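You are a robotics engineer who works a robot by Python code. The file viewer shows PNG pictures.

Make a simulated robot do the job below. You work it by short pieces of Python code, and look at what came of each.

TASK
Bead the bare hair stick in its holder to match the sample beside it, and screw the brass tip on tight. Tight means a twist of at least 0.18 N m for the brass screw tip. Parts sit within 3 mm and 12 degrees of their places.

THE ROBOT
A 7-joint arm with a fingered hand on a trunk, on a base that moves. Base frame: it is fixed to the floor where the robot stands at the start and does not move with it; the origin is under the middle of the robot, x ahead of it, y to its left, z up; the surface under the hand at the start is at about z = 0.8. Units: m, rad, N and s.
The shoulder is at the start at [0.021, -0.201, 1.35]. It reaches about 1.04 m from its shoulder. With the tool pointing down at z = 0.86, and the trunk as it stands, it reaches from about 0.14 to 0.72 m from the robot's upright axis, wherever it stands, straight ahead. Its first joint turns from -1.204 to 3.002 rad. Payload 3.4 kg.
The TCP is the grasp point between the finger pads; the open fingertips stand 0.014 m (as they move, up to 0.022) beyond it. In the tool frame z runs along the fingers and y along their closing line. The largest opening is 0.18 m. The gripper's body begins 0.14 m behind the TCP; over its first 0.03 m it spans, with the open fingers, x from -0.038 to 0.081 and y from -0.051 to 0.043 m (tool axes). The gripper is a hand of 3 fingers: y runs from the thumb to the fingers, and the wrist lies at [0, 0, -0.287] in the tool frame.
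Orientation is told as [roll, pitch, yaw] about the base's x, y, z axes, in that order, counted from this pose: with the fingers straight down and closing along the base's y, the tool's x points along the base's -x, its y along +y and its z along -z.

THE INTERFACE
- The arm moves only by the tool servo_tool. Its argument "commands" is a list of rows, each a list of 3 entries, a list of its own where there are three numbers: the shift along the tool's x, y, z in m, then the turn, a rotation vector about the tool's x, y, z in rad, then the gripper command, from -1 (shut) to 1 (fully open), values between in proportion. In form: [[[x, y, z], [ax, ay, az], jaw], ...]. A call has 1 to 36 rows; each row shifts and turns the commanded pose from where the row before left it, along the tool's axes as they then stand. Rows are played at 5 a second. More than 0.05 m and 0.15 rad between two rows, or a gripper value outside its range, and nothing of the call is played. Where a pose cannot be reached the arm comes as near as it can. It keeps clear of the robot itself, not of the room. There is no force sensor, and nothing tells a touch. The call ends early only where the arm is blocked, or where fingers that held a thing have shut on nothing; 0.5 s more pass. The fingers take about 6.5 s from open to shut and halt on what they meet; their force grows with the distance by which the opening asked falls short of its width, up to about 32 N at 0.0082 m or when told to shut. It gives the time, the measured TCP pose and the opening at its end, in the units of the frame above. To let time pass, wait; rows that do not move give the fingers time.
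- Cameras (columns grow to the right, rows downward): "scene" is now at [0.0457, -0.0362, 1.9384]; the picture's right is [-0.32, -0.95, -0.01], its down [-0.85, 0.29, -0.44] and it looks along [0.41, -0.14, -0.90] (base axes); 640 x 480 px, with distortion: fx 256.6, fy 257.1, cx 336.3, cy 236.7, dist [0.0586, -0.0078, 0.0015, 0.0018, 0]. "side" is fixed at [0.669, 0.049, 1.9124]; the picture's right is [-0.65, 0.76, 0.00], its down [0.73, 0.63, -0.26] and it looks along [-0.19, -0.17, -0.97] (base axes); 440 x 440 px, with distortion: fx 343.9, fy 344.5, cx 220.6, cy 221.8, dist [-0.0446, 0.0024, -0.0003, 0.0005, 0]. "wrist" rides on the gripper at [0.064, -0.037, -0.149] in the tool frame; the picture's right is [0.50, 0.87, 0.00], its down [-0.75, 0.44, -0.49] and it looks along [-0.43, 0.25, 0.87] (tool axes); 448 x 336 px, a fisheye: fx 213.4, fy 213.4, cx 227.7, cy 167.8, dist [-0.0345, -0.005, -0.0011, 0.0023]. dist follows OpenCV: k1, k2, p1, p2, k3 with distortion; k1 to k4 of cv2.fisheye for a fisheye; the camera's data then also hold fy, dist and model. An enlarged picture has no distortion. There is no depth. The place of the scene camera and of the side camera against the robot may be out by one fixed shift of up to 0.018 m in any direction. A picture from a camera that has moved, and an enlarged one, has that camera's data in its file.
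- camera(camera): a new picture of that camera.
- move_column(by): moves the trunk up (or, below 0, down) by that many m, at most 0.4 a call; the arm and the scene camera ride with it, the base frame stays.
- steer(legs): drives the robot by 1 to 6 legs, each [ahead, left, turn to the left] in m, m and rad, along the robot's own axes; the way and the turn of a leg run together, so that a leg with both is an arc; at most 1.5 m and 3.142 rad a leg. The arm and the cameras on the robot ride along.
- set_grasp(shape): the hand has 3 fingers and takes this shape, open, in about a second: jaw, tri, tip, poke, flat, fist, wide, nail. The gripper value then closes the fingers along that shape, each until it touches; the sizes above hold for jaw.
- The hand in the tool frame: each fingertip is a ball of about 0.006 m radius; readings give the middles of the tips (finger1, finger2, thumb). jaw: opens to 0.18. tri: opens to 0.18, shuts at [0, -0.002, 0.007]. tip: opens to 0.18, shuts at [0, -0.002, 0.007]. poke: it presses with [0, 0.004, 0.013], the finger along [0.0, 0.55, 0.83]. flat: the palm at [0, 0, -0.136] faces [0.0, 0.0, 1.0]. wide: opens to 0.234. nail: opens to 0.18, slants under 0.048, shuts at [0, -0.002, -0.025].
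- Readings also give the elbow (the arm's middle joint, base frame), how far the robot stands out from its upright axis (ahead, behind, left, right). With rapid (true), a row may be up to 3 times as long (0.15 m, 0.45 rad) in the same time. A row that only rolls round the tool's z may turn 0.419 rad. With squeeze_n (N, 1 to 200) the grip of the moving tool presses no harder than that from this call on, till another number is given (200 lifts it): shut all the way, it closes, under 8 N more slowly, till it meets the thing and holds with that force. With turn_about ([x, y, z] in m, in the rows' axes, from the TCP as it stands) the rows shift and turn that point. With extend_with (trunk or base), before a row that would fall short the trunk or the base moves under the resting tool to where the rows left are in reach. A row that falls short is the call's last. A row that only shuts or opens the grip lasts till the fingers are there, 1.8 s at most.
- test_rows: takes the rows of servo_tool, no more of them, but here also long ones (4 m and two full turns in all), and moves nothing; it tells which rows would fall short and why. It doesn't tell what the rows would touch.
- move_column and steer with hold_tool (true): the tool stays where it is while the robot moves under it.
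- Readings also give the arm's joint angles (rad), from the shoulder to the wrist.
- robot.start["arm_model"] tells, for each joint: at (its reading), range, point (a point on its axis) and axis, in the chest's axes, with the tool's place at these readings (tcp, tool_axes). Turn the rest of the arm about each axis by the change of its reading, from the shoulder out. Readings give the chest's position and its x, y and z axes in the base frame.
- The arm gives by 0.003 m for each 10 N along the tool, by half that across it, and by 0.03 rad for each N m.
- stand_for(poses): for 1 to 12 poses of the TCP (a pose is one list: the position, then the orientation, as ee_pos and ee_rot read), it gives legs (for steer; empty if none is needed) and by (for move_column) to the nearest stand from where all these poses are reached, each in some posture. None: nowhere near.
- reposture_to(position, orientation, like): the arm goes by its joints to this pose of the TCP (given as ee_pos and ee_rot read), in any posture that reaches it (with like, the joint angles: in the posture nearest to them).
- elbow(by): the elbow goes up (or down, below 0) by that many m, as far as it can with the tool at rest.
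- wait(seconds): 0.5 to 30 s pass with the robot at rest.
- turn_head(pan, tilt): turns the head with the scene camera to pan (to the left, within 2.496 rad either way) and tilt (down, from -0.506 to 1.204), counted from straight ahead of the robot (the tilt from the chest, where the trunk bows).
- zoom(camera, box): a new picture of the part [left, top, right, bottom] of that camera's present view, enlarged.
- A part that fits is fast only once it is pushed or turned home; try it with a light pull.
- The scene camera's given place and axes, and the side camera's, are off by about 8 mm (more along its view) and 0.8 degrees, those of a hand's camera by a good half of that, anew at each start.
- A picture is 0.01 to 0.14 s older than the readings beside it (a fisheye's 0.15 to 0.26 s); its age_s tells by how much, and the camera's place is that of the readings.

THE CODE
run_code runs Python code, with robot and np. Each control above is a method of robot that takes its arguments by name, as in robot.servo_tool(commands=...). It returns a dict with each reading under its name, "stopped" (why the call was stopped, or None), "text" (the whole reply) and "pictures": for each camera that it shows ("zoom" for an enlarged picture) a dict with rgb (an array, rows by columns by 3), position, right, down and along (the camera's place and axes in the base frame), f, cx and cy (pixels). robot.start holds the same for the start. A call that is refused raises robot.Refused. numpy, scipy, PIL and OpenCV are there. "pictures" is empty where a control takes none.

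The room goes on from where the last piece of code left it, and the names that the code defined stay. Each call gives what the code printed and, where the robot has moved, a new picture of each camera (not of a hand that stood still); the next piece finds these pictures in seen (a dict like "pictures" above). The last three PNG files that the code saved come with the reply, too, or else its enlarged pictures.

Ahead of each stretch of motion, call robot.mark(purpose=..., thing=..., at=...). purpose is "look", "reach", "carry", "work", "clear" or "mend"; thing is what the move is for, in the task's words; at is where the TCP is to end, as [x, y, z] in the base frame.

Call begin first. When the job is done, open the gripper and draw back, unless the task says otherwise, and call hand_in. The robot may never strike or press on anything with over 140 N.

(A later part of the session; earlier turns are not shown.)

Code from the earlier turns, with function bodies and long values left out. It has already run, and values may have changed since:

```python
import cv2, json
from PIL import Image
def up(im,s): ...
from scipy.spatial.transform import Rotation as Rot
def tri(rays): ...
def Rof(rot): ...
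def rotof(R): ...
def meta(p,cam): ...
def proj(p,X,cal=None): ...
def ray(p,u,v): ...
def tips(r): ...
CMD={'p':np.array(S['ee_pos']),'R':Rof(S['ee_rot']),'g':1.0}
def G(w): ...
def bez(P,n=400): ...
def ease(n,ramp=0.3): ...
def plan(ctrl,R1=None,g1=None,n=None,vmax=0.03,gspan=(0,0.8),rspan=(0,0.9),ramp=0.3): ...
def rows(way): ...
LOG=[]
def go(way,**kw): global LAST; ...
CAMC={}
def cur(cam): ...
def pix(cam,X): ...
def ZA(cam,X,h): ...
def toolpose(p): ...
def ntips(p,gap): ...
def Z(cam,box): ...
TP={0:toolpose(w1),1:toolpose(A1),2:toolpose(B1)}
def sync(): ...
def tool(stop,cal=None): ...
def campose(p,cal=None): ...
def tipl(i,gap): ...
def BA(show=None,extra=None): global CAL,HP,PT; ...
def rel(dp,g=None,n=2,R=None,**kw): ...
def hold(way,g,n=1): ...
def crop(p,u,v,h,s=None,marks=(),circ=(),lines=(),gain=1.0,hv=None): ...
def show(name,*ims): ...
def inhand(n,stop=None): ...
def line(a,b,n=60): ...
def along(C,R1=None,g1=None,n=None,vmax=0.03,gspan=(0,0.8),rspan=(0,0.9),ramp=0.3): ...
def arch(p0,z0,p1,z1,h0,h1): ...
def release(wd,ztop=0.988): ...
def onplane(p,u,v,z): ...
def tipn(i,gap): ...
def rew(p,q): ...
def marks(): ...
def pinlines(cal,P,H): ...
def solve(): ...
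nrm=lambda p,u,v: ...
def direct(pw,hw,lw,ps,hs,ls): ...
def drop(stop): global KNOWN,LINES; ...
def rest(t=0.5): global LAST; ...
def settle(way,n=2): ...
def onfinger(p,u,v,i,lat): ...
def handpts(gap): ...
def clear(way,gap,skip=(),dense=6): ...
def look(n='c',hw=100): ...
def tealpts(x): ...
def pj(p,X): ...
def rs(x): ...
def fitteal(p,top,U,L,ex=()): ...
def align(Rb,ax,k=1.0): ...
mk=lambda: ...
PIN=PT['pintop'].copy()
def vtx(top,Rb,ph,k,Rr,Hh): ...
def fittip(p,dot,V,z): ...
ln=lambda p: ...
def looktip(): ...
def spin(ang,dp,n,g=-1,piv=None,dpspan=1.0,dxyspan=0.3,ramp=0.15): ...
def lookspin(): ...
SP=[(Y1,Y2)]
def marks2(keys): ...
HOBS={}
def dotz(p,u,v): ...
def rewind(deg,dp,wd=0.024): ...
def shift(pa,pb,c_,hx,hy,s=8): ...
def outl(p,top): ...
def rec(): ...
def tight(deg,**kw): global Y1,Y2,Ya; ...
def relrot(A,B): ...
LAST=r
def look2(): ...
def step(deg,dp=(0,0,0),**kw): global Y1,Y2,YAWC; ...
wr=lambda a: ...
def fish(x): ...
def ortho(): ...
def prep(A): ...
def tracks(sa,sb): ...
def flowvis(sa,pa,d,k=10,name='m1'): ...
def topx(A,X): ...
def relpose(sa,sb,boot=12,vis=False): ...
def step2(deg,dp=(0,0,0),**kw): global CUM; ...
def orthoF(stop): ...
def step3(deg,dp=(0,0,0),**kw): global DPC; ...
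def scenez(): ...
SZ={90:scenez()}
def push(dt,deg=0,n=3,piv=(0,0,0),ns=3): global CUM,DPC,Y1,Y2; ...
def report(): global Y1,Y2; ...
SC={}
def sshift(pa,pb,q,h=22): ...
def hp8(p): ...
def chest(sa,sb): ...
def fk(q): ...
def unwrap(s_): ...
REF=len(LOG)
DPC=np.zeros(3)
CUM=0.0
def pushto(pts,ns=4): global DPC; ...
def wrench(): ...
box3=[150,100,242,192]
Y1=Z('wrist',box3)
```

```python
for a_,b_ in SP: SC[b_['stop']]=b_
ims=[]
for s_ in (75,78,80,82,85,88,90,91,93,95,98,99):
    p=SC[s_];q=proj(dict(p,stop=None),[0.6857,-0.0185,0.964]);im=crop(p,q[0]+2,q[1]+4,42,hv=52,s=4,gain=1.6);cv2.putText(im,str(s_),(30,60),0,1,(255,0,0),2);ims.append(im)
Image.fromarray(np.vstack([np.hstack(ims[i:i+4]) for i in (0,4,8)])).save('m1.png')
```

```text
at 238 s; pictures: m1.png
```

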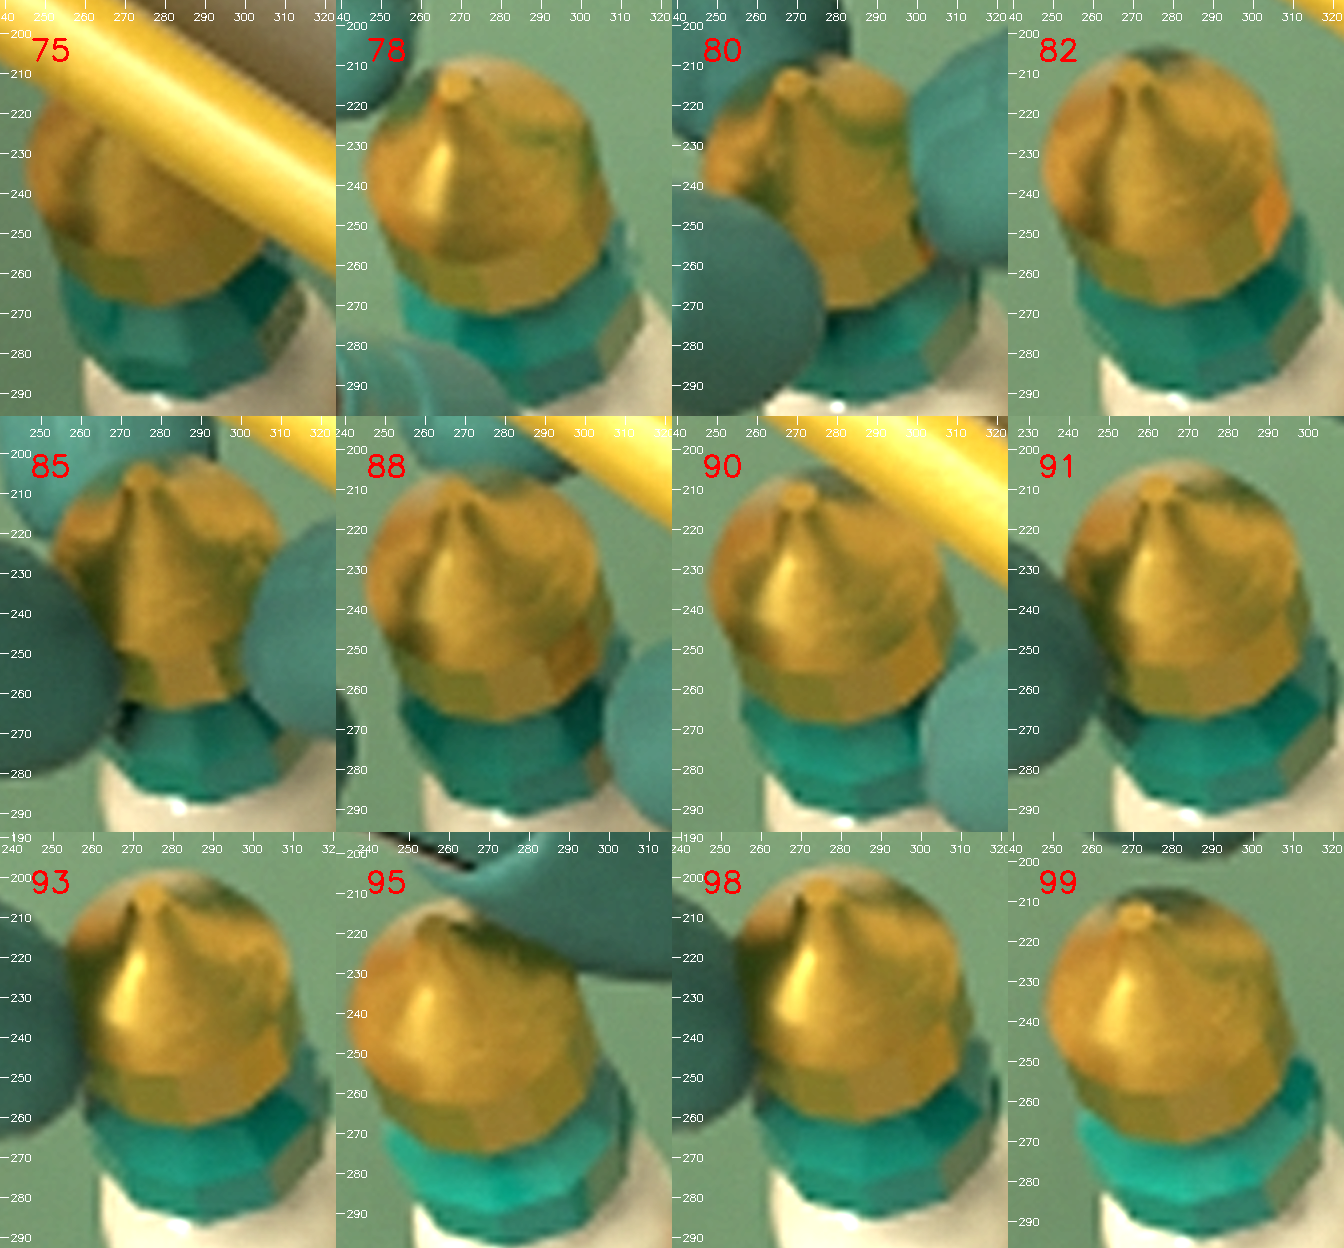

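```python
for i in range(0,67):
    c_,r_=LOG[i];ft=np.array(r_['fingertips'])*1000
    dirs=np.radians([30,150,270]);rad=ft[:,0]*np.cos(dirs)+ft[:,1]*np.sin(dirs);lat=-ft[:,0]*np.sin(dirs)+ft[:,1]*np.cos(dirs)
    print(i+1,r_['time'],r_['shape'],round(c_.get('g',9),2),r_['finger_gap'],'rad',np.round(rad,1),'lat',np.round(lat,1),'z',ft[:,2],r_['ee_pos'],('wrist',i+1) in CAMC)
print({k:[(o[0]['stop'],o[1],o[2]) for o in v] for k,v in HOBS.items()})
```

```text
1 6.8 jaw -0.6 0.0358 rad [24.7 24.5 23.8] lat [-0.6 -0.7 -0.5] z [6.7 7.5 6.5] [0.5005, -0.0549, 0.8777] False
2 8.8 jaw -0.71 0.0262 rad [20.2 20.4 20.3] lat [-0.4 -0.2 -0.5] z [6.9 7.5 6.3] [0.5041, -0.0503, 0.8208] False
3 10.5 jaw -1 0.0128 rad [12.7 12.6 11.4] lat [-0.9  1.2  0. ] z [7.3 7.  6.9] [0.5042, -0.0521, 0.8201] False
4 14.3 jaw -1.0 0.0137 rad [12.7 12.  13.2] lat [-0.9 -0.1 -0.5] z [7.3 6.9 6.5] [0.6871, -0.0197, 0.9976] False
5 15.4 jaw -1.0 0.0137 rad [12.7 12.  13.2] lat [-0.9 -0.1 -0.5] z [7.3 6.9 6.5] [0.6864, -0.0196, 0.9831] False
6 16.4 jaw -1.0 0.0136 rad [11.  12.7 13.2] lat [ 0.2 -0.  -0.5] z [7.5 6.3 6.5] [0.6869, -0.0195, 0.9744] False
7 18.3 jaw -1.0 0.0133 rad [11.  12.7 13.2] lat [ 0.2 -0.  -0.5] z [7.5 6.3 6.5] [0.6856, -0.0201, 0.925] False
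8 19.5 jaw -0.74 0.0221 rad [16.8 17.1 18.5] lat [ 0.5 -0.6 -0.2] z [7.3 6.9 7.5] [0.6856, -0.0203, 0.925] False
9 23.3 jaw -0.74 0.0222 rad [16.8 17.1 18.5] lat [ 0.5 -0.6 -0.2] z [7.3 6.9 7.5] [0.516, -0.0161, 0.8243] False
10 25.2 jaw -1 0.0114 rad [12.1 11.6 11.6] lat [0.3 0.8 0.3] z [7.6 6.8 7.3] [0.5168, -0.0175, 0.8177] False
11 26.7 jaw -1.0 0.0 rad [6.4 6.7 5.3] lat [ 1.4 -0.9  1. ] z [7.6 7.5 8.8] [0.5251, -0.0205, 0.9016] False
12 27.6 nail 9 0.1764 rad [91.5 92.8 91.8] lat [ 0.3  0.5 -0.2] z [8.4 7.7 8. ] [0.5254, -0.0202, 0.902] False
13 33.8 nail -0.73 0.024 rad [17.6 19.1 17.9] lat [-0.8  1.   0.6] z [-24.6 -25.2 -24.9] [0.5182, -0.0212, 0.8384] False
14 35.4 nail -0.73 0.024 rad [17.6 19.1 17.9] lat [-0.8  1.   0.6] z [-24.6 -25.2 -24.9] [0.5174, -0.0186, 0.7934] False
15 36.5 nail -0.73 0.0241 rad [17.6 19.1 16.8] lat [-0.8  1.  -1.1] z [-24.6 -25.2 -26.1] [0.5188, -0.0186, 0.7847] False
16 38.1 nail -1 0.0122 rad [11.8 11.  11. ] lat [1.3 0.2 0.3] z [-25.8 -26.2 -26.1] [0.5187, -0.0207, 0.7849] False
17 39.1 nail -1.0 0.0122 rad [11.8 11.6 10.8] lat [ 1.3 -0.   0. ] z [-25.8 -25.  -26.5] [0.5172, -0.0215, 0.7942] False
18 43.1 nail -1.0 0.011 rad [11.8 11.3 10.4] lat [1.3 0.8 0.8] z [-25.8 -25.3 -26.5] [0.6889, -0.0191, 0.9532] False
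19 43.8 nail -1.0 0.011 rad [11.8 11.3 10.4] lat [1.3 0.8 0.8] z [-25.8 -25.3 -26.5] [0.6887, -0.0192, 0.9505] False
20 44.3 nail -1.0 0.011 rad [11.8 11.3 10.4] lat [1.3 0.8 0.8] z [-25.8 -25.3 -26.5] [0.6859, -0.0205, 0.95] True
21 44.8 nail 9 0.0106 rad [12.1 11.3 10.4] lat [-0.9 -0.2  0.8] z [-24.  -25.2 -26.5] [0.6859, -0.0205, 0.9499] True
22 46.3 nail -1 0.0113 rad [11.2 11.3  9.7] lat [ 0.2 -0.2 -0.3] z [-25.2 -25.2 -25.8] [0.6872, -0.0186, 0.9409] True
23 48.3 nail -1.0 0.0122 rad [11.2 10.7 11.5] lat [0.2 0.3 0.2] z [-25.2 -25.8 -25.7] [0.687, -0.0187, 0.9069] True
24 49.1 nail -0.69 0.0174 rad [14.2 14.8 13.3] lat [ 0.2 -0.2  0.3] z [-24.2 -25.  -25.6] [0.6873, -0.0192, 0.9064] False
25 53.0 nail -0.69 0.0274 rad [19.1 20.7 19.8] lat [0.3 0.4 0.3] z [-24.9 -24.7 -24.9] [0.5595, -0.0666, 0.7924] True
26 55.0 nail -1 0.0165 rad [13.6 14.1 14.8] lat [-0.6  0.2 -0.6] z [-25.2 -24.8 -26.8] [0.5564, -0.0686, 0.7856] True
27 59.2 nail -1.0 0.0151 rad [13.  13.6 14.8] lat [-1.4 -0.8 -0.6] z [-23.7 -24.8 -26.8] [0.6876, -0.0192, 0.9533] True
28 60.0 nail -1.0 0.0152 rad [13.  12.6 14.8] lat [-1.3  0.4 -0.6] z [-24.8 -25.  -26.8] [0.6863, -0.0193, 0.9478] True
29 61.7 nail -1 0.0152 rad [13.  13.9 14.8] lat [-1.3  1.5 -0.6] z [-24.8 -24.9 -26.8] [0.686, -0.019, 0.9366] True
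30 63.3 nail -1.0 0.0152 rad [13.  13.9 14.8] lat [-1.3  1.5 -0.6] z [-24.8 -24.9 -26.8] [0.6881, -0.0179, 0.9131] True
31 64.5 nail -0.69 0.0278 rad [20.6 21.7 19.8] lat [-0.2  0.9  0.4] z [-24.5 -24.3 -25.5] [0.6879, -0.018, 0.9131] False
32 68.0 nail -0.69 0.0278 rad [20.6 19.8 20. ] lat [-0.2 -0.8 -0.3] z [-24.5 -26.3 -24.1] [0.6418, 0.0658, 0.7879] True
33 70.2 nail -1 0.0145 rad [11.5 13.3 11.5] lat [ 0.4 -1.2  0.3] z [-24.9 -28.3 -24.8] [0.6431, 0.065, 0.7839] True
34 71.5 nail -1.0 0.0134 rad [11.8 13.  11.5] lat [ 1.  -0.2  0.3] z [-25.4 -25.9 -24.8] [0.6429, 0.0628, 0.7915] True
35 72.5 nail 9 0.0137 rad [12.9 13.4 11.5] lat [-0.3 -0.7  0.3] z [-25.1 -27.  -24.8] [0.6428, 0.0626, 0.7915] True
36 74.0 nail 9 0.0138 rad [12.9 13.4 13. ] lat [-0.3 -0.7 -0.6] z [-25.1 -27.  -24.4] [0.6427, 0.0627, 0.7914] True
37 77.8 nail -1.0 0.0138 rad [12.9 13.4 13. ] lat [-0.3 -0.7 -0.6] z [-25.1 -27.  -24.4] [0.6826, -0.0177, 0.9527] True
38 78.9 nail -1.0 0.0138 rad [11.9 13.4 13. ] lat [ 0.6 -0.7 -0.6] z [-24.1 -27.  -24.4] [0.6838, -0.0162, 0.9532] True
39 81.1 nail -1 0.0137 rad [13.8 13.4 13. ] lat [ 0.6 -0.7 -0.6] z [-24.6 -27.  -24.4] [0.6846, -0.0174, 0.9394] True
40 82.3 nail -1.0 0.0137 rad [13.8 13.4 13. ] lat [ 0.6 -0.7 -0.6] z [-24.6 -27.  -24.4] [0.6826, -0.0174, 0.9331] True
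41 83.5 nail -0.71 0.0257 rad [19.8 19.5 18.9] lat [ 0.3  0.3 -0.3] z [-24.1 -24.9 -24.9] [0.6826, -0.0174, 0.9332] False
42 87.7 nail -0.71 0.0257 rad [19.8 19.2 18.9] lat [ 0.3 -0.1 -0.3] z [-24.1 -24.9 -24.9] [0.5191, -0.195, 0.7859] True
43 90.1 nail -1 0.0131 rad [11.6 13.3 12.3] lat [-0.1 -0.5  0. ] z [-25.3 -26.7 -25.7] [0.5197, -0.1947, 0.7829] True
44 91.3 nail -1.0 0.0131 rad [11.6 13.3 12.3] lat [-0.1 -0.5  0. ] z [-25.3 -26.7 -25.7] [0.5201, -0.1937, 0.7952] True
45 95.7 nail -1.0 0.0127 rad [12.2 13.3 11.5] lat [-0.1  1.1 -0.4] z [-25.5 -24.8 -25.4] [0.6858, -0.019, 0.9513] True
46 96.6 nail -1.0 0.0127 rad [12.2 13.3 11.5] lat [-0.1  1.1 -0.4] z [-25.5 -24.8 -25.4] [0.6879, -0.0208, 0.9499] True
47 97.9 nail -1 0.0127 rad [12.3 14.4 11.5] lat [-0.9 -0.3 -0.4] z [-24.9 -25.2 -25.4] [0.6877, -0.0203, 0.9468] True
48 101.8 nail -1 0.0122 rad [11.6 12.8 11.5] lat [ 0.7 -0.6 -0.4] z [-25.  -25.  -25.4] [0.6862, -0.0198, 0.9452] True
49 105.4 nail -1 0.0115 rad [11.6 12.5 11.3] lat [0.7 0.  0.3] z [-25.  -25.5 -25.5] [0.6868, -0.0176, 0.9455] True
50 107.9 nail -1 0.0128 rad [11.8 13.  11.3] lat [ 0.  -1.1  0.3] z [-26.3 -25.3 -25.5] [0.6871, -0.0192, 0.9437] True
51 108.8 nail -1.0 0.0128 rad [11.8 13.  11.3] lat [ 0.  -1.1  0.3] z [-26.3 -25.3 -25.5] [0.6866, -0.0193, 0.9439] True
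52 114.5 nail -0.73 0.0226 rad [18.3 18.3 18.2] lat [ 1.   0.4 -0.4] z [-24.1 -24.1 -23.7] [0.686, -0.0192, 0.9427] True
53 115.7 nail -1 0.0123 rad [12.4 11.3 11.4] lat [ 1.3 -0.5 -0.8] z [-26.3 -26.3 -27.6] [0.686, -0.0185, 0.9415] True
54 122.6 nail -1 0.0122 rad [10.9 11.3 10.9] lat [-0.9 -0.5 -0.4] z [-25.9 -26.3 -25.8] [0.6877, -0.0185, 0.9436] True
55 125.3 nail -1 0.0122 rad [12.5 11.3 10.9] lat [-0.3 -0.5 -0.4] z [-26.3 -26.3 -25.8] [0.686, -0.0189, 0.9407] True
56 130.9 nail -0.73 0.0239 rad [17.9 17.9 18. ] lat [0.2 0.2 0.5] z [-25.1 -25.4 -25.3] [0.6854, -0.0208, 0.9448] True
57 133.3 nail -1 0.0133 rad [12.6 11.3 10.8] lat [ 0.7 -0.   0.3] z [-26.1 -26.9 -25.9] [0.6876, -0.0183, 0.9435] True
58 137.7 nail -1 0.0139 rad [12.4 12.  11.8] lat [-0.1  0.2 -0.3] z [-25.9 -27.  -26.5] [0.6868, -0.0182, 0.9438] True
59 141.4 nail -1 0.0132 rad [12.4 11.1 11. ] lat [-0.1 -0.8  0.1] z [-25.9 -26.  -25.6] [0.6863, -0.018, 0.9437] True
60 144.9 nail -1 0.0132 rad [11.8 11.1 11. ] lat [ 0.3 -0.8  0.1] z [-26.1 -26.  -25.6] [0.6866, -0.0202, 0.942] True
61 146.2 nail -1 0.0132 rad [12.1 13.5 11. ] lat [-0.2 -1.1  0.1] z [-27.2 -25.6 -25.6] [0.6866, -0.0203, 0.942] True
62 151.4 nail -0.73 0.0233 rad [17.9 18.2 17.7] lat [-0.   0.6 -0.2] z [-25.2 -25.1 -24.7] [0.686, -0.0179, 0.9436] True
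63 154.1 nail -1 0.0123 rad [14.  10.9 11.3] lat [ 1.  -1.  -0.1] z [-26.5 -26.2 -26.2] [0.6857, -0.0206, 0.943] True
64 157.8 nail -1 0.0123 rad [12.2 10.9 11.6] lat [ 1.3 -1.   0. ] z [-25.8 -26.2 -27.1] [0.6885, -0.0192, 0.944] True
65 161.5 nail -1 0.0119 rad [13.7 10.1 10.8] lat [ 1.7 -2.1  0.6] z [-25.8 -26.  -27.2] [0.6853, -0.019, 0.9428] True
66 164.8 nail -1 0.0116 rad [13.7 10.1 10.4] lat [ 1.7 -2.1 -0.3] z [-25.8 -26.  -26. ] [0.6846, -0.0192, 0.9418] True
67 170.4 nail -0.73 0.0238 rad [19.  17.5 18.7] lat [0.7 0.5 0.2] z [-25.4 -24.5 -24.5] [0.6881, -0.0201, 0.943] True
{}
at 238 s; pictures: none, as the robot has not moved
```

```python
ims=[]
for s_ in (43,44,45,46,34,35,36,37):
    p=CAMC[('wrist',s_)];im=crop(p,221,166,22,s=9,gain=1.5);cv2.putText(im,str(s_),(30,60),0,1,(255,0,0),2);ims.append(im)
Image.fromarray(np.vstack([np.hstack(ims[:4]),np.hstack(ims[4:])])).save('m1.png')
o,R=TP[len(LOG)]
zs=[ZA('scene',o+R@np.array([0,-0.022,0.004]),9),ZA('wrist',o+R@np.array([0.017,0.01,0.005]),18),ZA('wrist',o+R@np.array([-0.017,0.01,0.005]),18)]
show('m2',*[np.clip(z_['rgb']*1.8,0,255).astype(np.uint8) for z_ in zs])
```

```text
at 238 s; pictures: m1.png, m2.png
```

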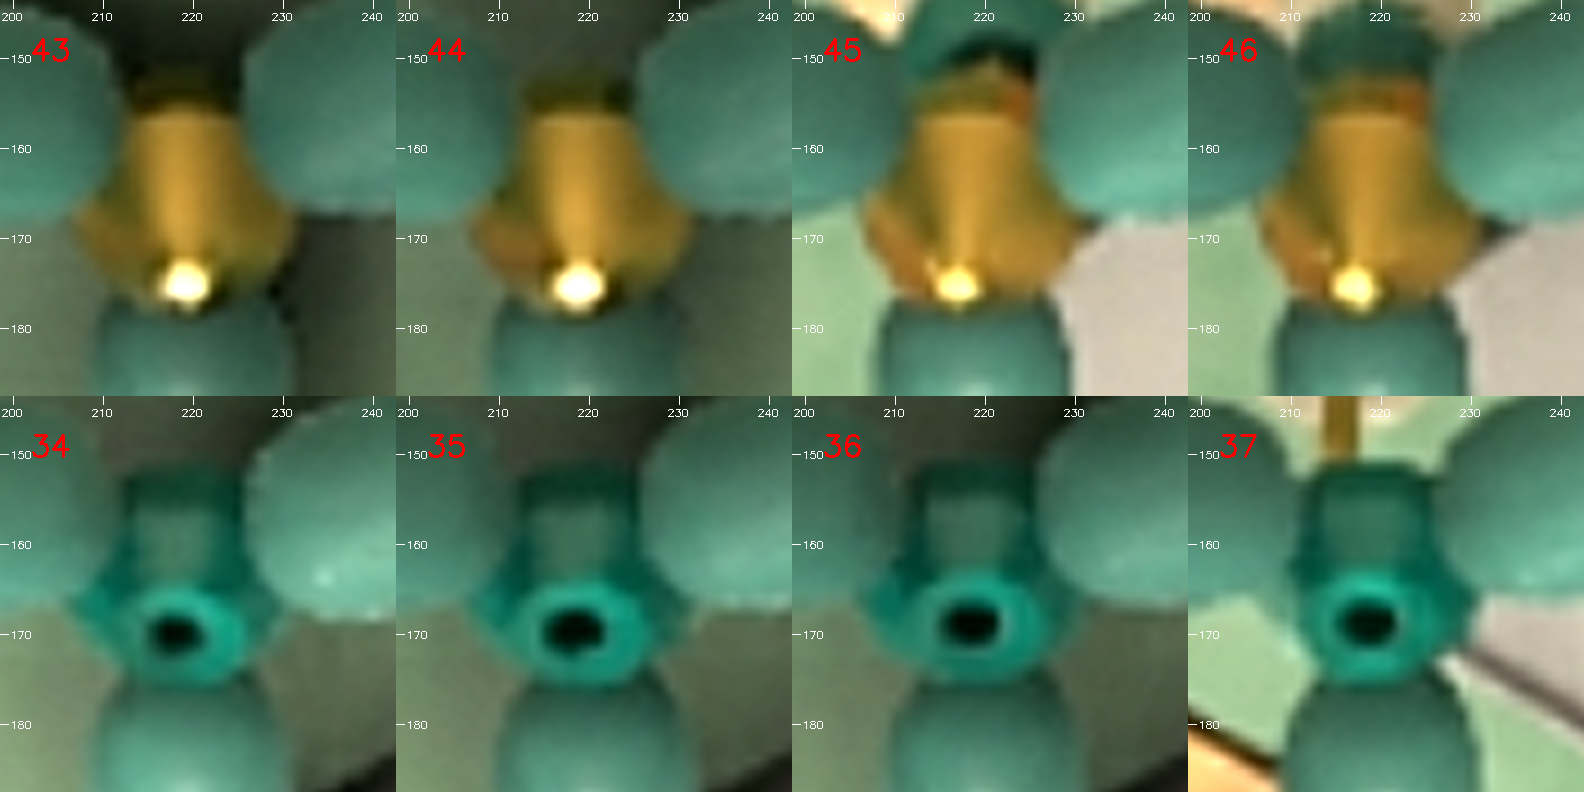

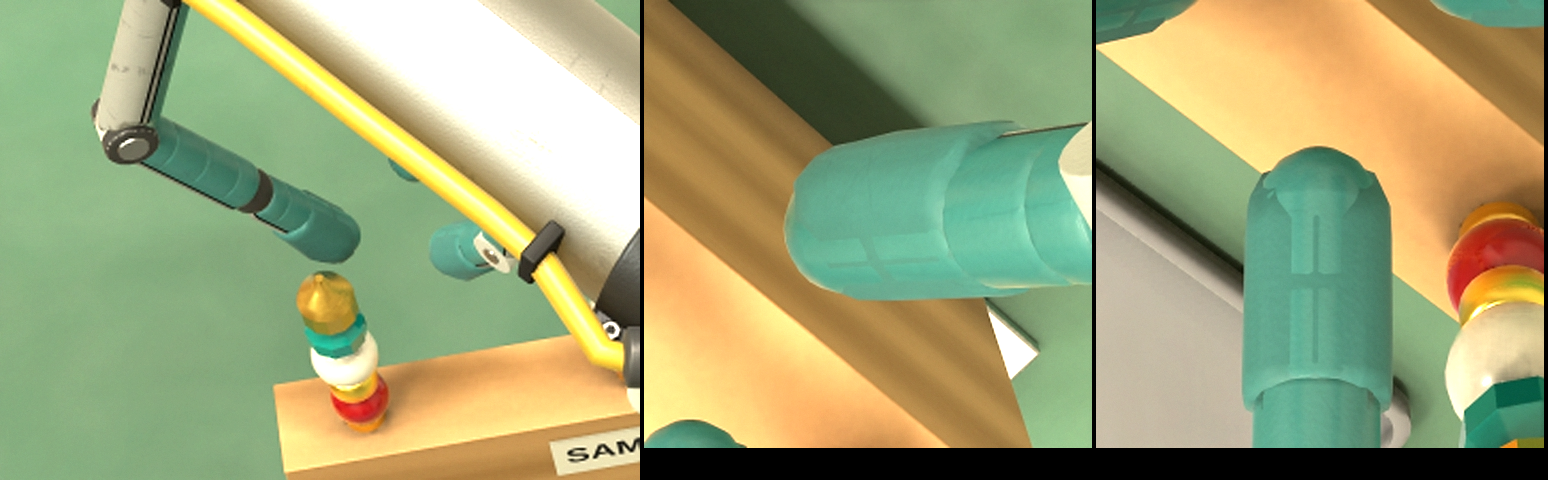

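```python
o,R=TP[len(LOG)]
pz=Z('wrist',[80,90,215,200])
def ontool(p,u,v):
    oc,dd=ray(p,u,v);a=R.T@(oc-o);b=R.T@dd;return a-b*a[0]/b[0]
ln=[[proj(pz,o+R@np.array([0,y,z])) for y in np.linspace(-0.09,-0.01,2)] for z in np.arange(-0.06,0.021,0.01)]+[[proj(pz,o+R@np.array([0,y,z])) for z in (-0.06,0.02)] for y in np.arange(-0.09,-0.009,0.01)]
show('m1',crop(pz,224,224,224,s=2,gain=1.5,lines=ln,marks=[proj(pz,o+R@np.array([0,-0.018,0.007])),proj(pz,o+R@np.array([0,-0.05,-0.02]))]))
p=SC[99];print(pz['rgb'].shape,[np.round(ontool(p,*q)*1000,1) for q in ((79,79),(217,137),(288,176))])
ln=[[proj(p,o+R@np.array([0,y,z])) for y in np.linspace(-0.09,-0.01,2)] for z in np.arange(-0.06,0.021,0.01)]+[[proj(p,o+R@np.array([0,y,z])) for z in (-0.06,0.02)] for y in np.arange(-0.09,-0.009,0.01)]
show('m2',crop(p,190,150,170,hv=130,s=3,gain=1.5,marks=[proj(p,o+R@np.array([0,-0.018,0.007])),proj(p,o+R@np.array([0,-0.05,-0.02]))]))
```

```text
(448, 448, 3) [array([  0. , -62.7, -65.5]), array([  0. , -33.9, -20.7]), array([  0., -19.,   8.])]
at 238 s; pictures: m1.png, m2.png
```

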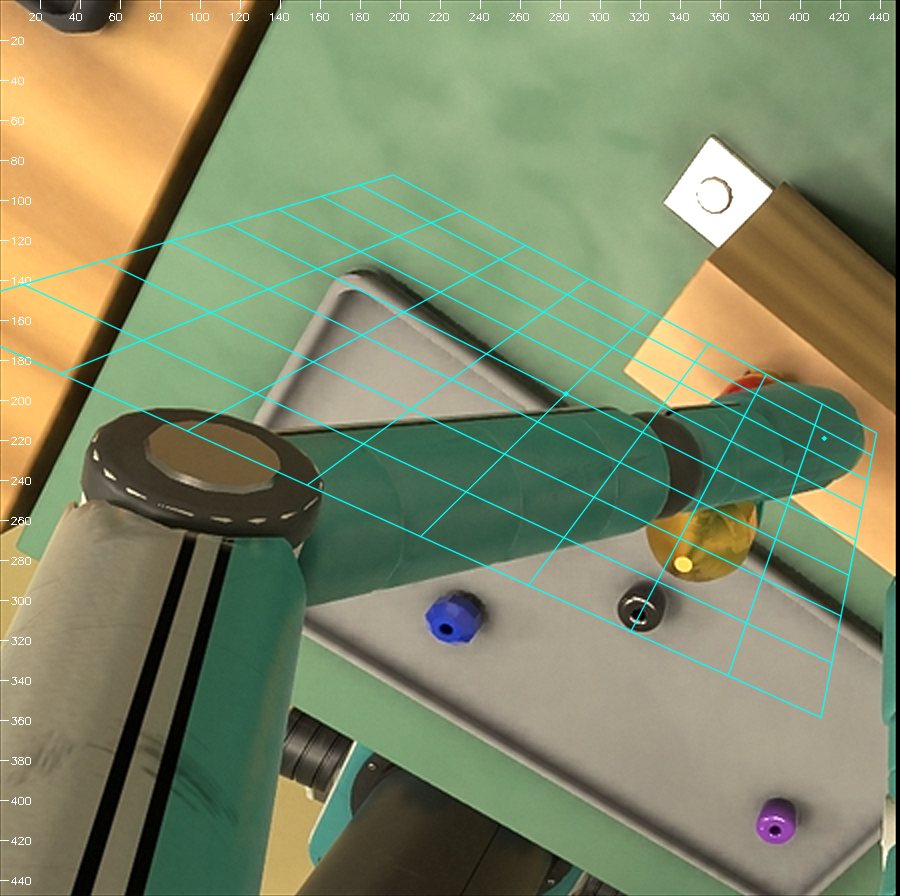

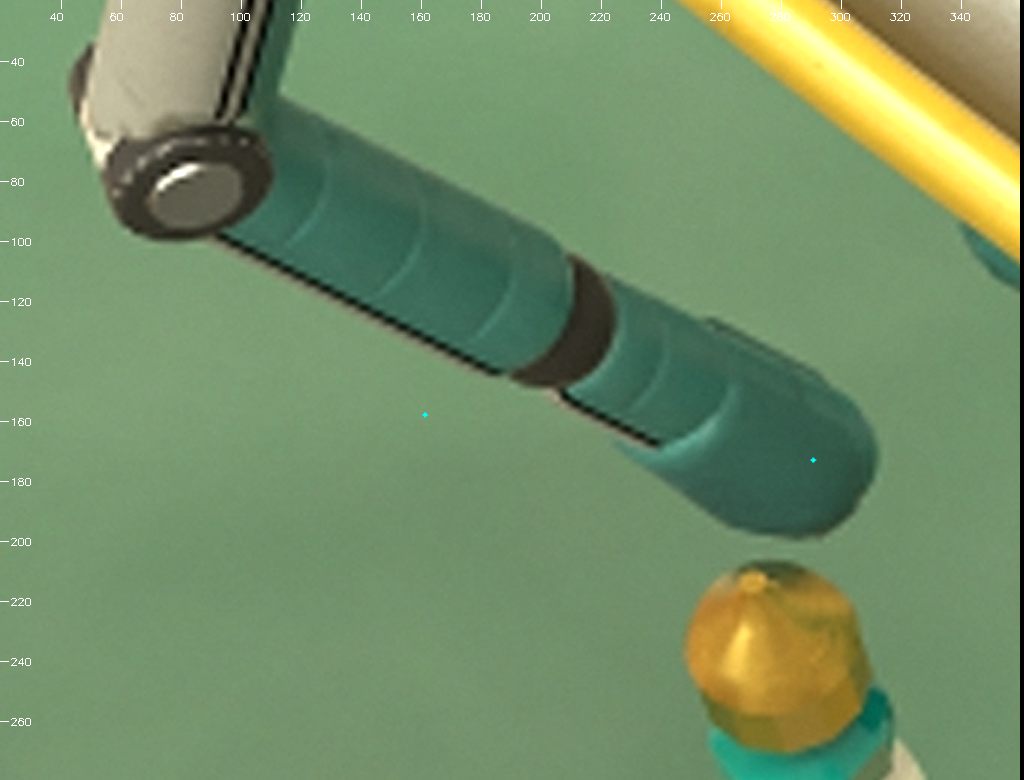

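```python
robot.mark(purpose='mend',thing='brass tip',at=[0.6697,-0.036,0.9725])
ob=np.array([0.6857,-0.0184]);true0=np.array([0.7092-0.0014,-0.0458-0.0004]);y0=rotof(CMD['R'])[2]
bp=[np.array([0.019,-0.003])]+[0.0162*np.array([np.cos(a),np.sin(a)]) for a in np.radians([22,55,90,125,155,172])]+[np.array([-0.016,0.0007])]
way=[]
for i,b in enumerate(bp):
    Ri=CMD['R']@Rot.from_rotvec([0,0,np.radians(4)*(i+1)/len(bp)]).as_matrix();t=ob+b-(Ri@np.array([0,-0.0183,0]))[:2]
    way.append((CMD['p']+np.r_[t-true0,0],Ri,CMD['g']))
r=go(settle(way,4));sync()
REF=len(LOG);DPC=np.zeros(3);CUM=0.0
box3=[172,88,244,160];Y1,Y2=Z('wrist',box3),ZA('scene',PIN+[0,-0.012,-0.01],12);SP.append((Y1,Y2));ortho();SZ[REF]=scenez()
f=relpose(96,REF)
show('m1',crop(Y1,224,224,150,hv=150,s=3,gain=1.6),Y2['rgb'])
ps=marks2(['sampletop','c1','c4','c2','blackh'])
```

```text
t 240.8 stopped None 
 cmd [ 0.67   -0.0348  0.9706] [-0.0001 -0.0006  3.14  ] 
 got [0.6706, -0.0378, 0.9723] [0.001, 0.0, 3.141] gap 0.025 
 tips [[0.0161, 0.0089, 0.0067], [-0.0157, 0.0103, 0.0066], [0.0, -0.0174, 0.0065]] 
 q [0.977, 0.021, -0.709, 1.204, 0.627, -1.957, 2.276] elbow [0.3527, -0.1881, 1.1552] chest [0.0057, -0.0033, 1.348]
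 TRUE 100 [ 0.6692 -0.0364  0.9729] [0.003  0.0001 3.1386]
96 -> 100 n 95 rot mrad [ -1.05  -1.48 -69.39] +- [0.09 0.09 0.02] shift mm [-1.12 -1.62 -1.46]
sampletop [210.9707 214.294 ]
c1 [236.262  248.0664]
c4 [240.2646 247.0701]
c2 [209.02   234.3276]
blackh [231.7073 230.4695]
at 241 s; pictures: scene, wrist, side, m1.png, m3.png
```

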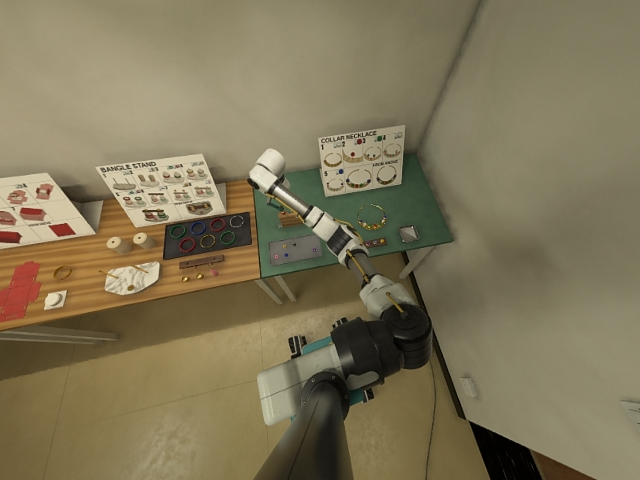

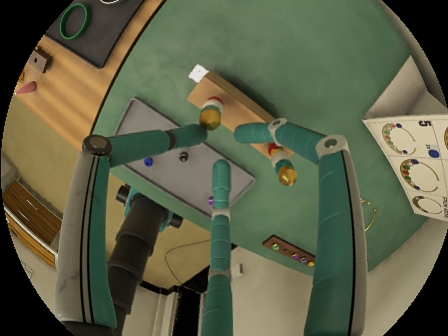

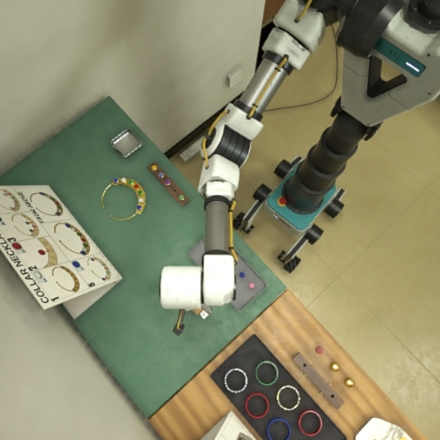

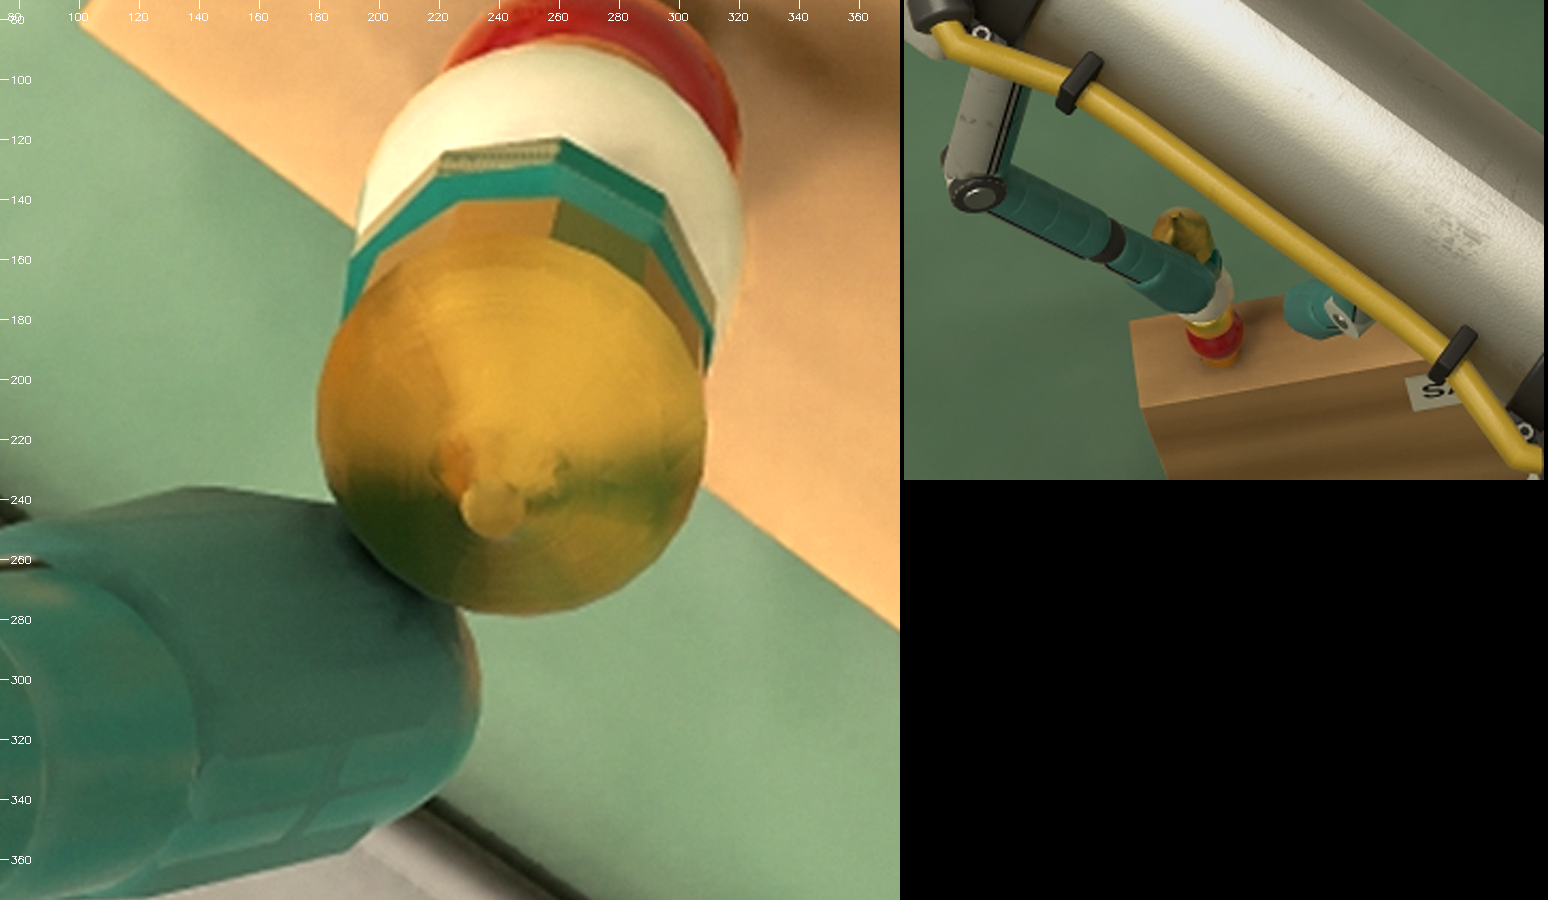

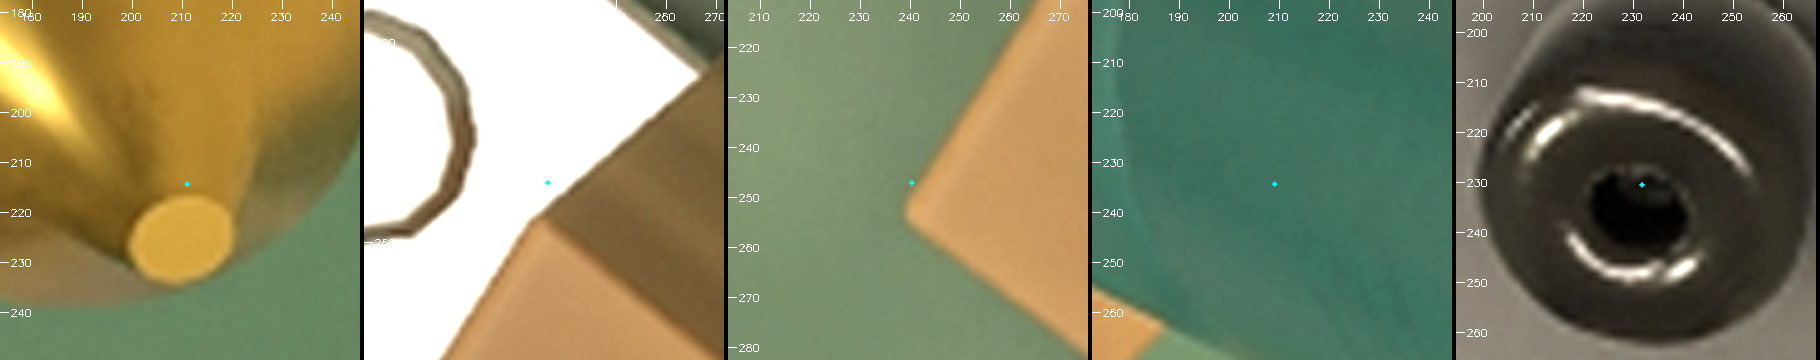

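```python
robot.mark(purpose='work',thing='brass tip',at=[0.676,-0.0355,0.972])
pushto([[0.002,-0.0007,0]]+[[x,-0.0007,-0.00004*x*1000] for x in (0.0055,0.0095,0.0135,0.016)],ns=4)
```

```text
t 242.8 stopped None 
 cmd [ 0.6852 -0.0357  0.9735] [0.003  0.0001 3.1386] 
 got [0.6776, -0.0339, 0.9729] [0.0, -0.015, -3.125] gap 0.0238 
 tips [[0.0161, 0.0089, 0.0067], [-0.0157, 0.0103, 0.0066], [-0.0002, -0.0191, 0.008]] 
 q [1.018, 0.002, -0.719, 1.108, 0.644, -1.925, 2.234] elbow [0.3592, -0.1775, 1.1677] chest [0.0008, -0.0032, 1.3488]
 TRUE 101 [ 0.6768 -0.0339  0.971 ] [ 0.0014 -0.0166 -3.1258]
100 -> 101 n 92 rot mrad [ 0.86 15.35 17.63] +- [0.14 0.19 0.07] shift mm [7.07 2.67 0.37]
deflection world mm [-8.93  2.02 -0.27] tool [-8.89 -2.16  0.41] yaw mrad 17.63
100 -> 101 n 92 rot mrad [ 0.86 15.35 17.63] +- [0.09 0.02 0.1 ] shift mm [7.07 2.67 0.37]
trunk 100 101 n 215 shift at TCP mm [-3.26  0.25  2.39] rot mrad [ 0.65 -1.77  0.56] med res 1.2
force on hand, tool N [-37.3 -12.4   9.2] arm rot mrad [ 0.21 17.11 17.07]
at 243 s; pictures: scene, wrist, side, m1.png, m2.png
```

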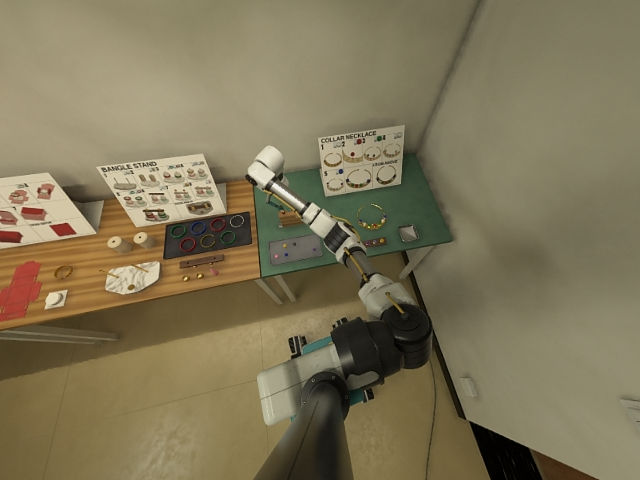

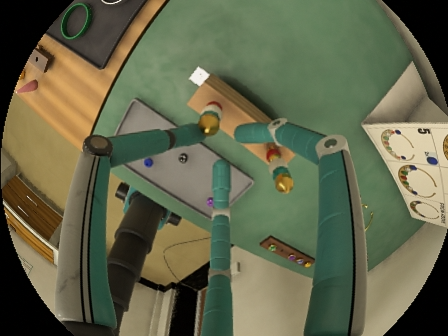

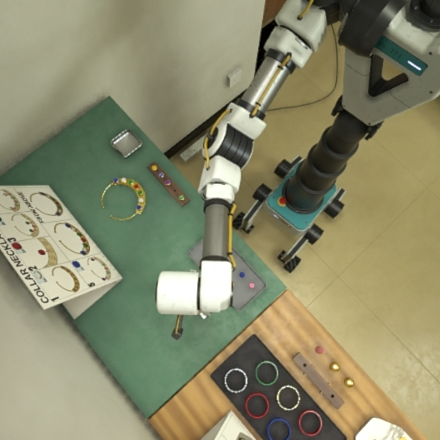

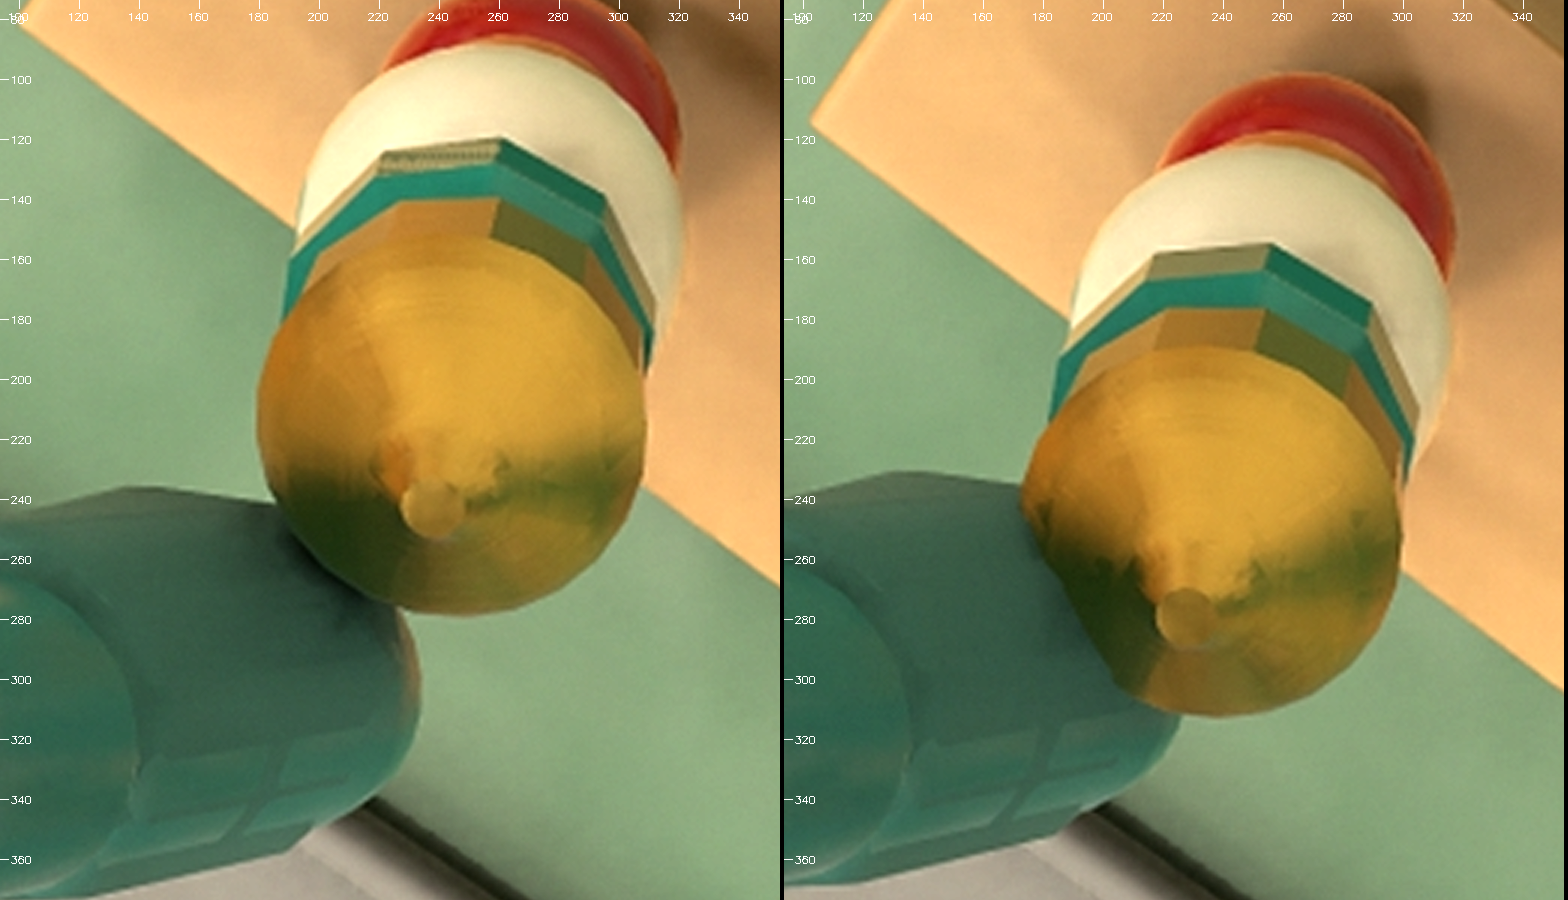

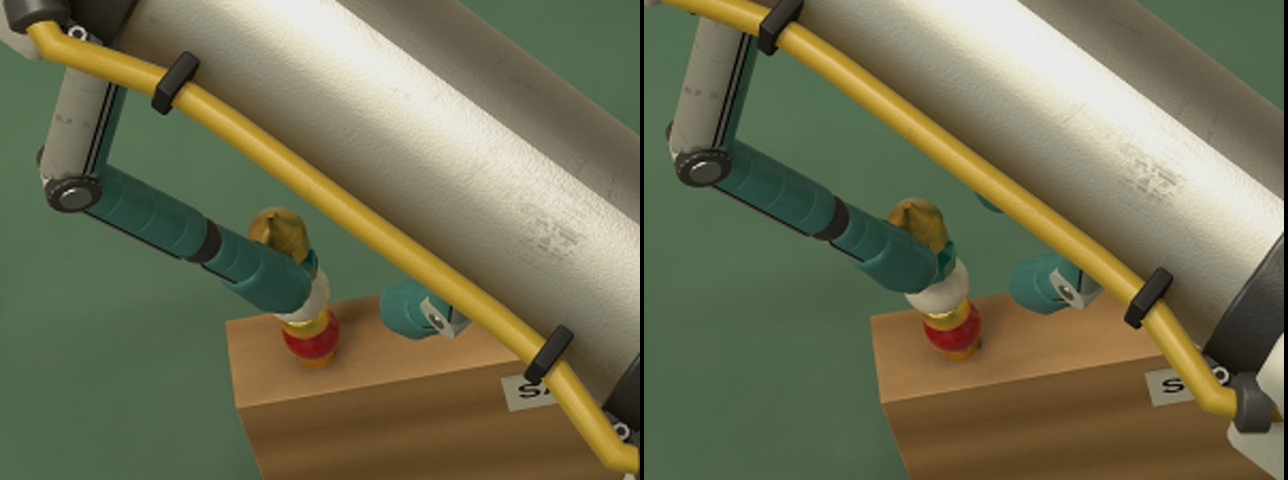

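```python
pushto([[x,x*0.23,-0.02*x] for x in (0.003,0.0065,0.010,0.0135,0.0165)],ns=4)
print(LAST['text'])
```

```text
t 244.7 stopped None 
 cmd [ 0.6934 -0.0374  0.9711] [ 0.0014 -0.0166 -3.1258] 
 got [0.7045, -0.0408, 0.9746] [0.001, -0.001, 3.14] gap 0.0243 
 tips [[0.0161, 0.0089, 0.0067], [-0.0157, 0.0103, 0.0066], [-0.0001, -0.0174, 0.0062]] 
 q [1.072, -0.016, -0.726, 0.998, 0.641, -1.868, 2.206] elbow [0.3693, -0.1746, 1.1849] chest [0.0062, -0.0018, 1.3495]
 TRUE 102 [ 0.7037 -0.0402  0.9726] [0.0023 0.0001 3.1382]
100 -> 102 n 44 rot mrad [0.2  0.04 0.34] +- [0.13 0.61 0.28] shift mm [34.85 -3.64  1.81]
deflection world mm [ 2.29 -0.76  1.11] tool [ 2.29  0.76 -1.11] yaw mrad 0.34
100 -> 102 n 44 rot mrad [0.2  0.04 0.34] +- [0.13 0.88 0.34] shift mm [34.85 -3.64  1.81]
trunk 100 102 n 216 shift at TCP mm [ 0.23  0.01 -0.16] rot mrad [-0.03  0.04 -0.  ] med res 0.14
force on hand, tool N [13.7  5.1 -4.2] arm rot mrad [ 0.23 -0.    0.34]
time: 244.7
ee_pos: [0.7045, -0.0408, 0.9746]
ee_rot: [0.001, -0.001, 3.14]
finger_gap: 0.0243
shape: tri
fingertips: [[0.0161, 0.0089, 0.0067], [-0.0157, 0.0103, 0.0066], [-0.0001, -0.0174, 0.0062]]
joint angles: [1.072, -0.016, -0.726, 0.998, 0.641, -1.868, 2.206]
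elbow: [0.3693, -0.1746, 1.1849]
joints allow a turn about the tool's z of: [1.047, -5.411]
trunk travel left (down, up): [-0.455, 0.088]
robot x, y, heading: [0.0013, -0.0005, 0.001]
stands out: [0.79, 0.255, 0.236, 0.274]
chest position: [0.0062, -0.0018, 1.3495]
chest axes: [[1.0, 0.0, -0.0078], [0.0, 1.0, 0.0022], [0.0078, -0.0022, 1.0]]
head pan, tilt: [-0.328, 1.117]
at 245 s; pictures: scene, wrist, side, m1.png, m2.png
```

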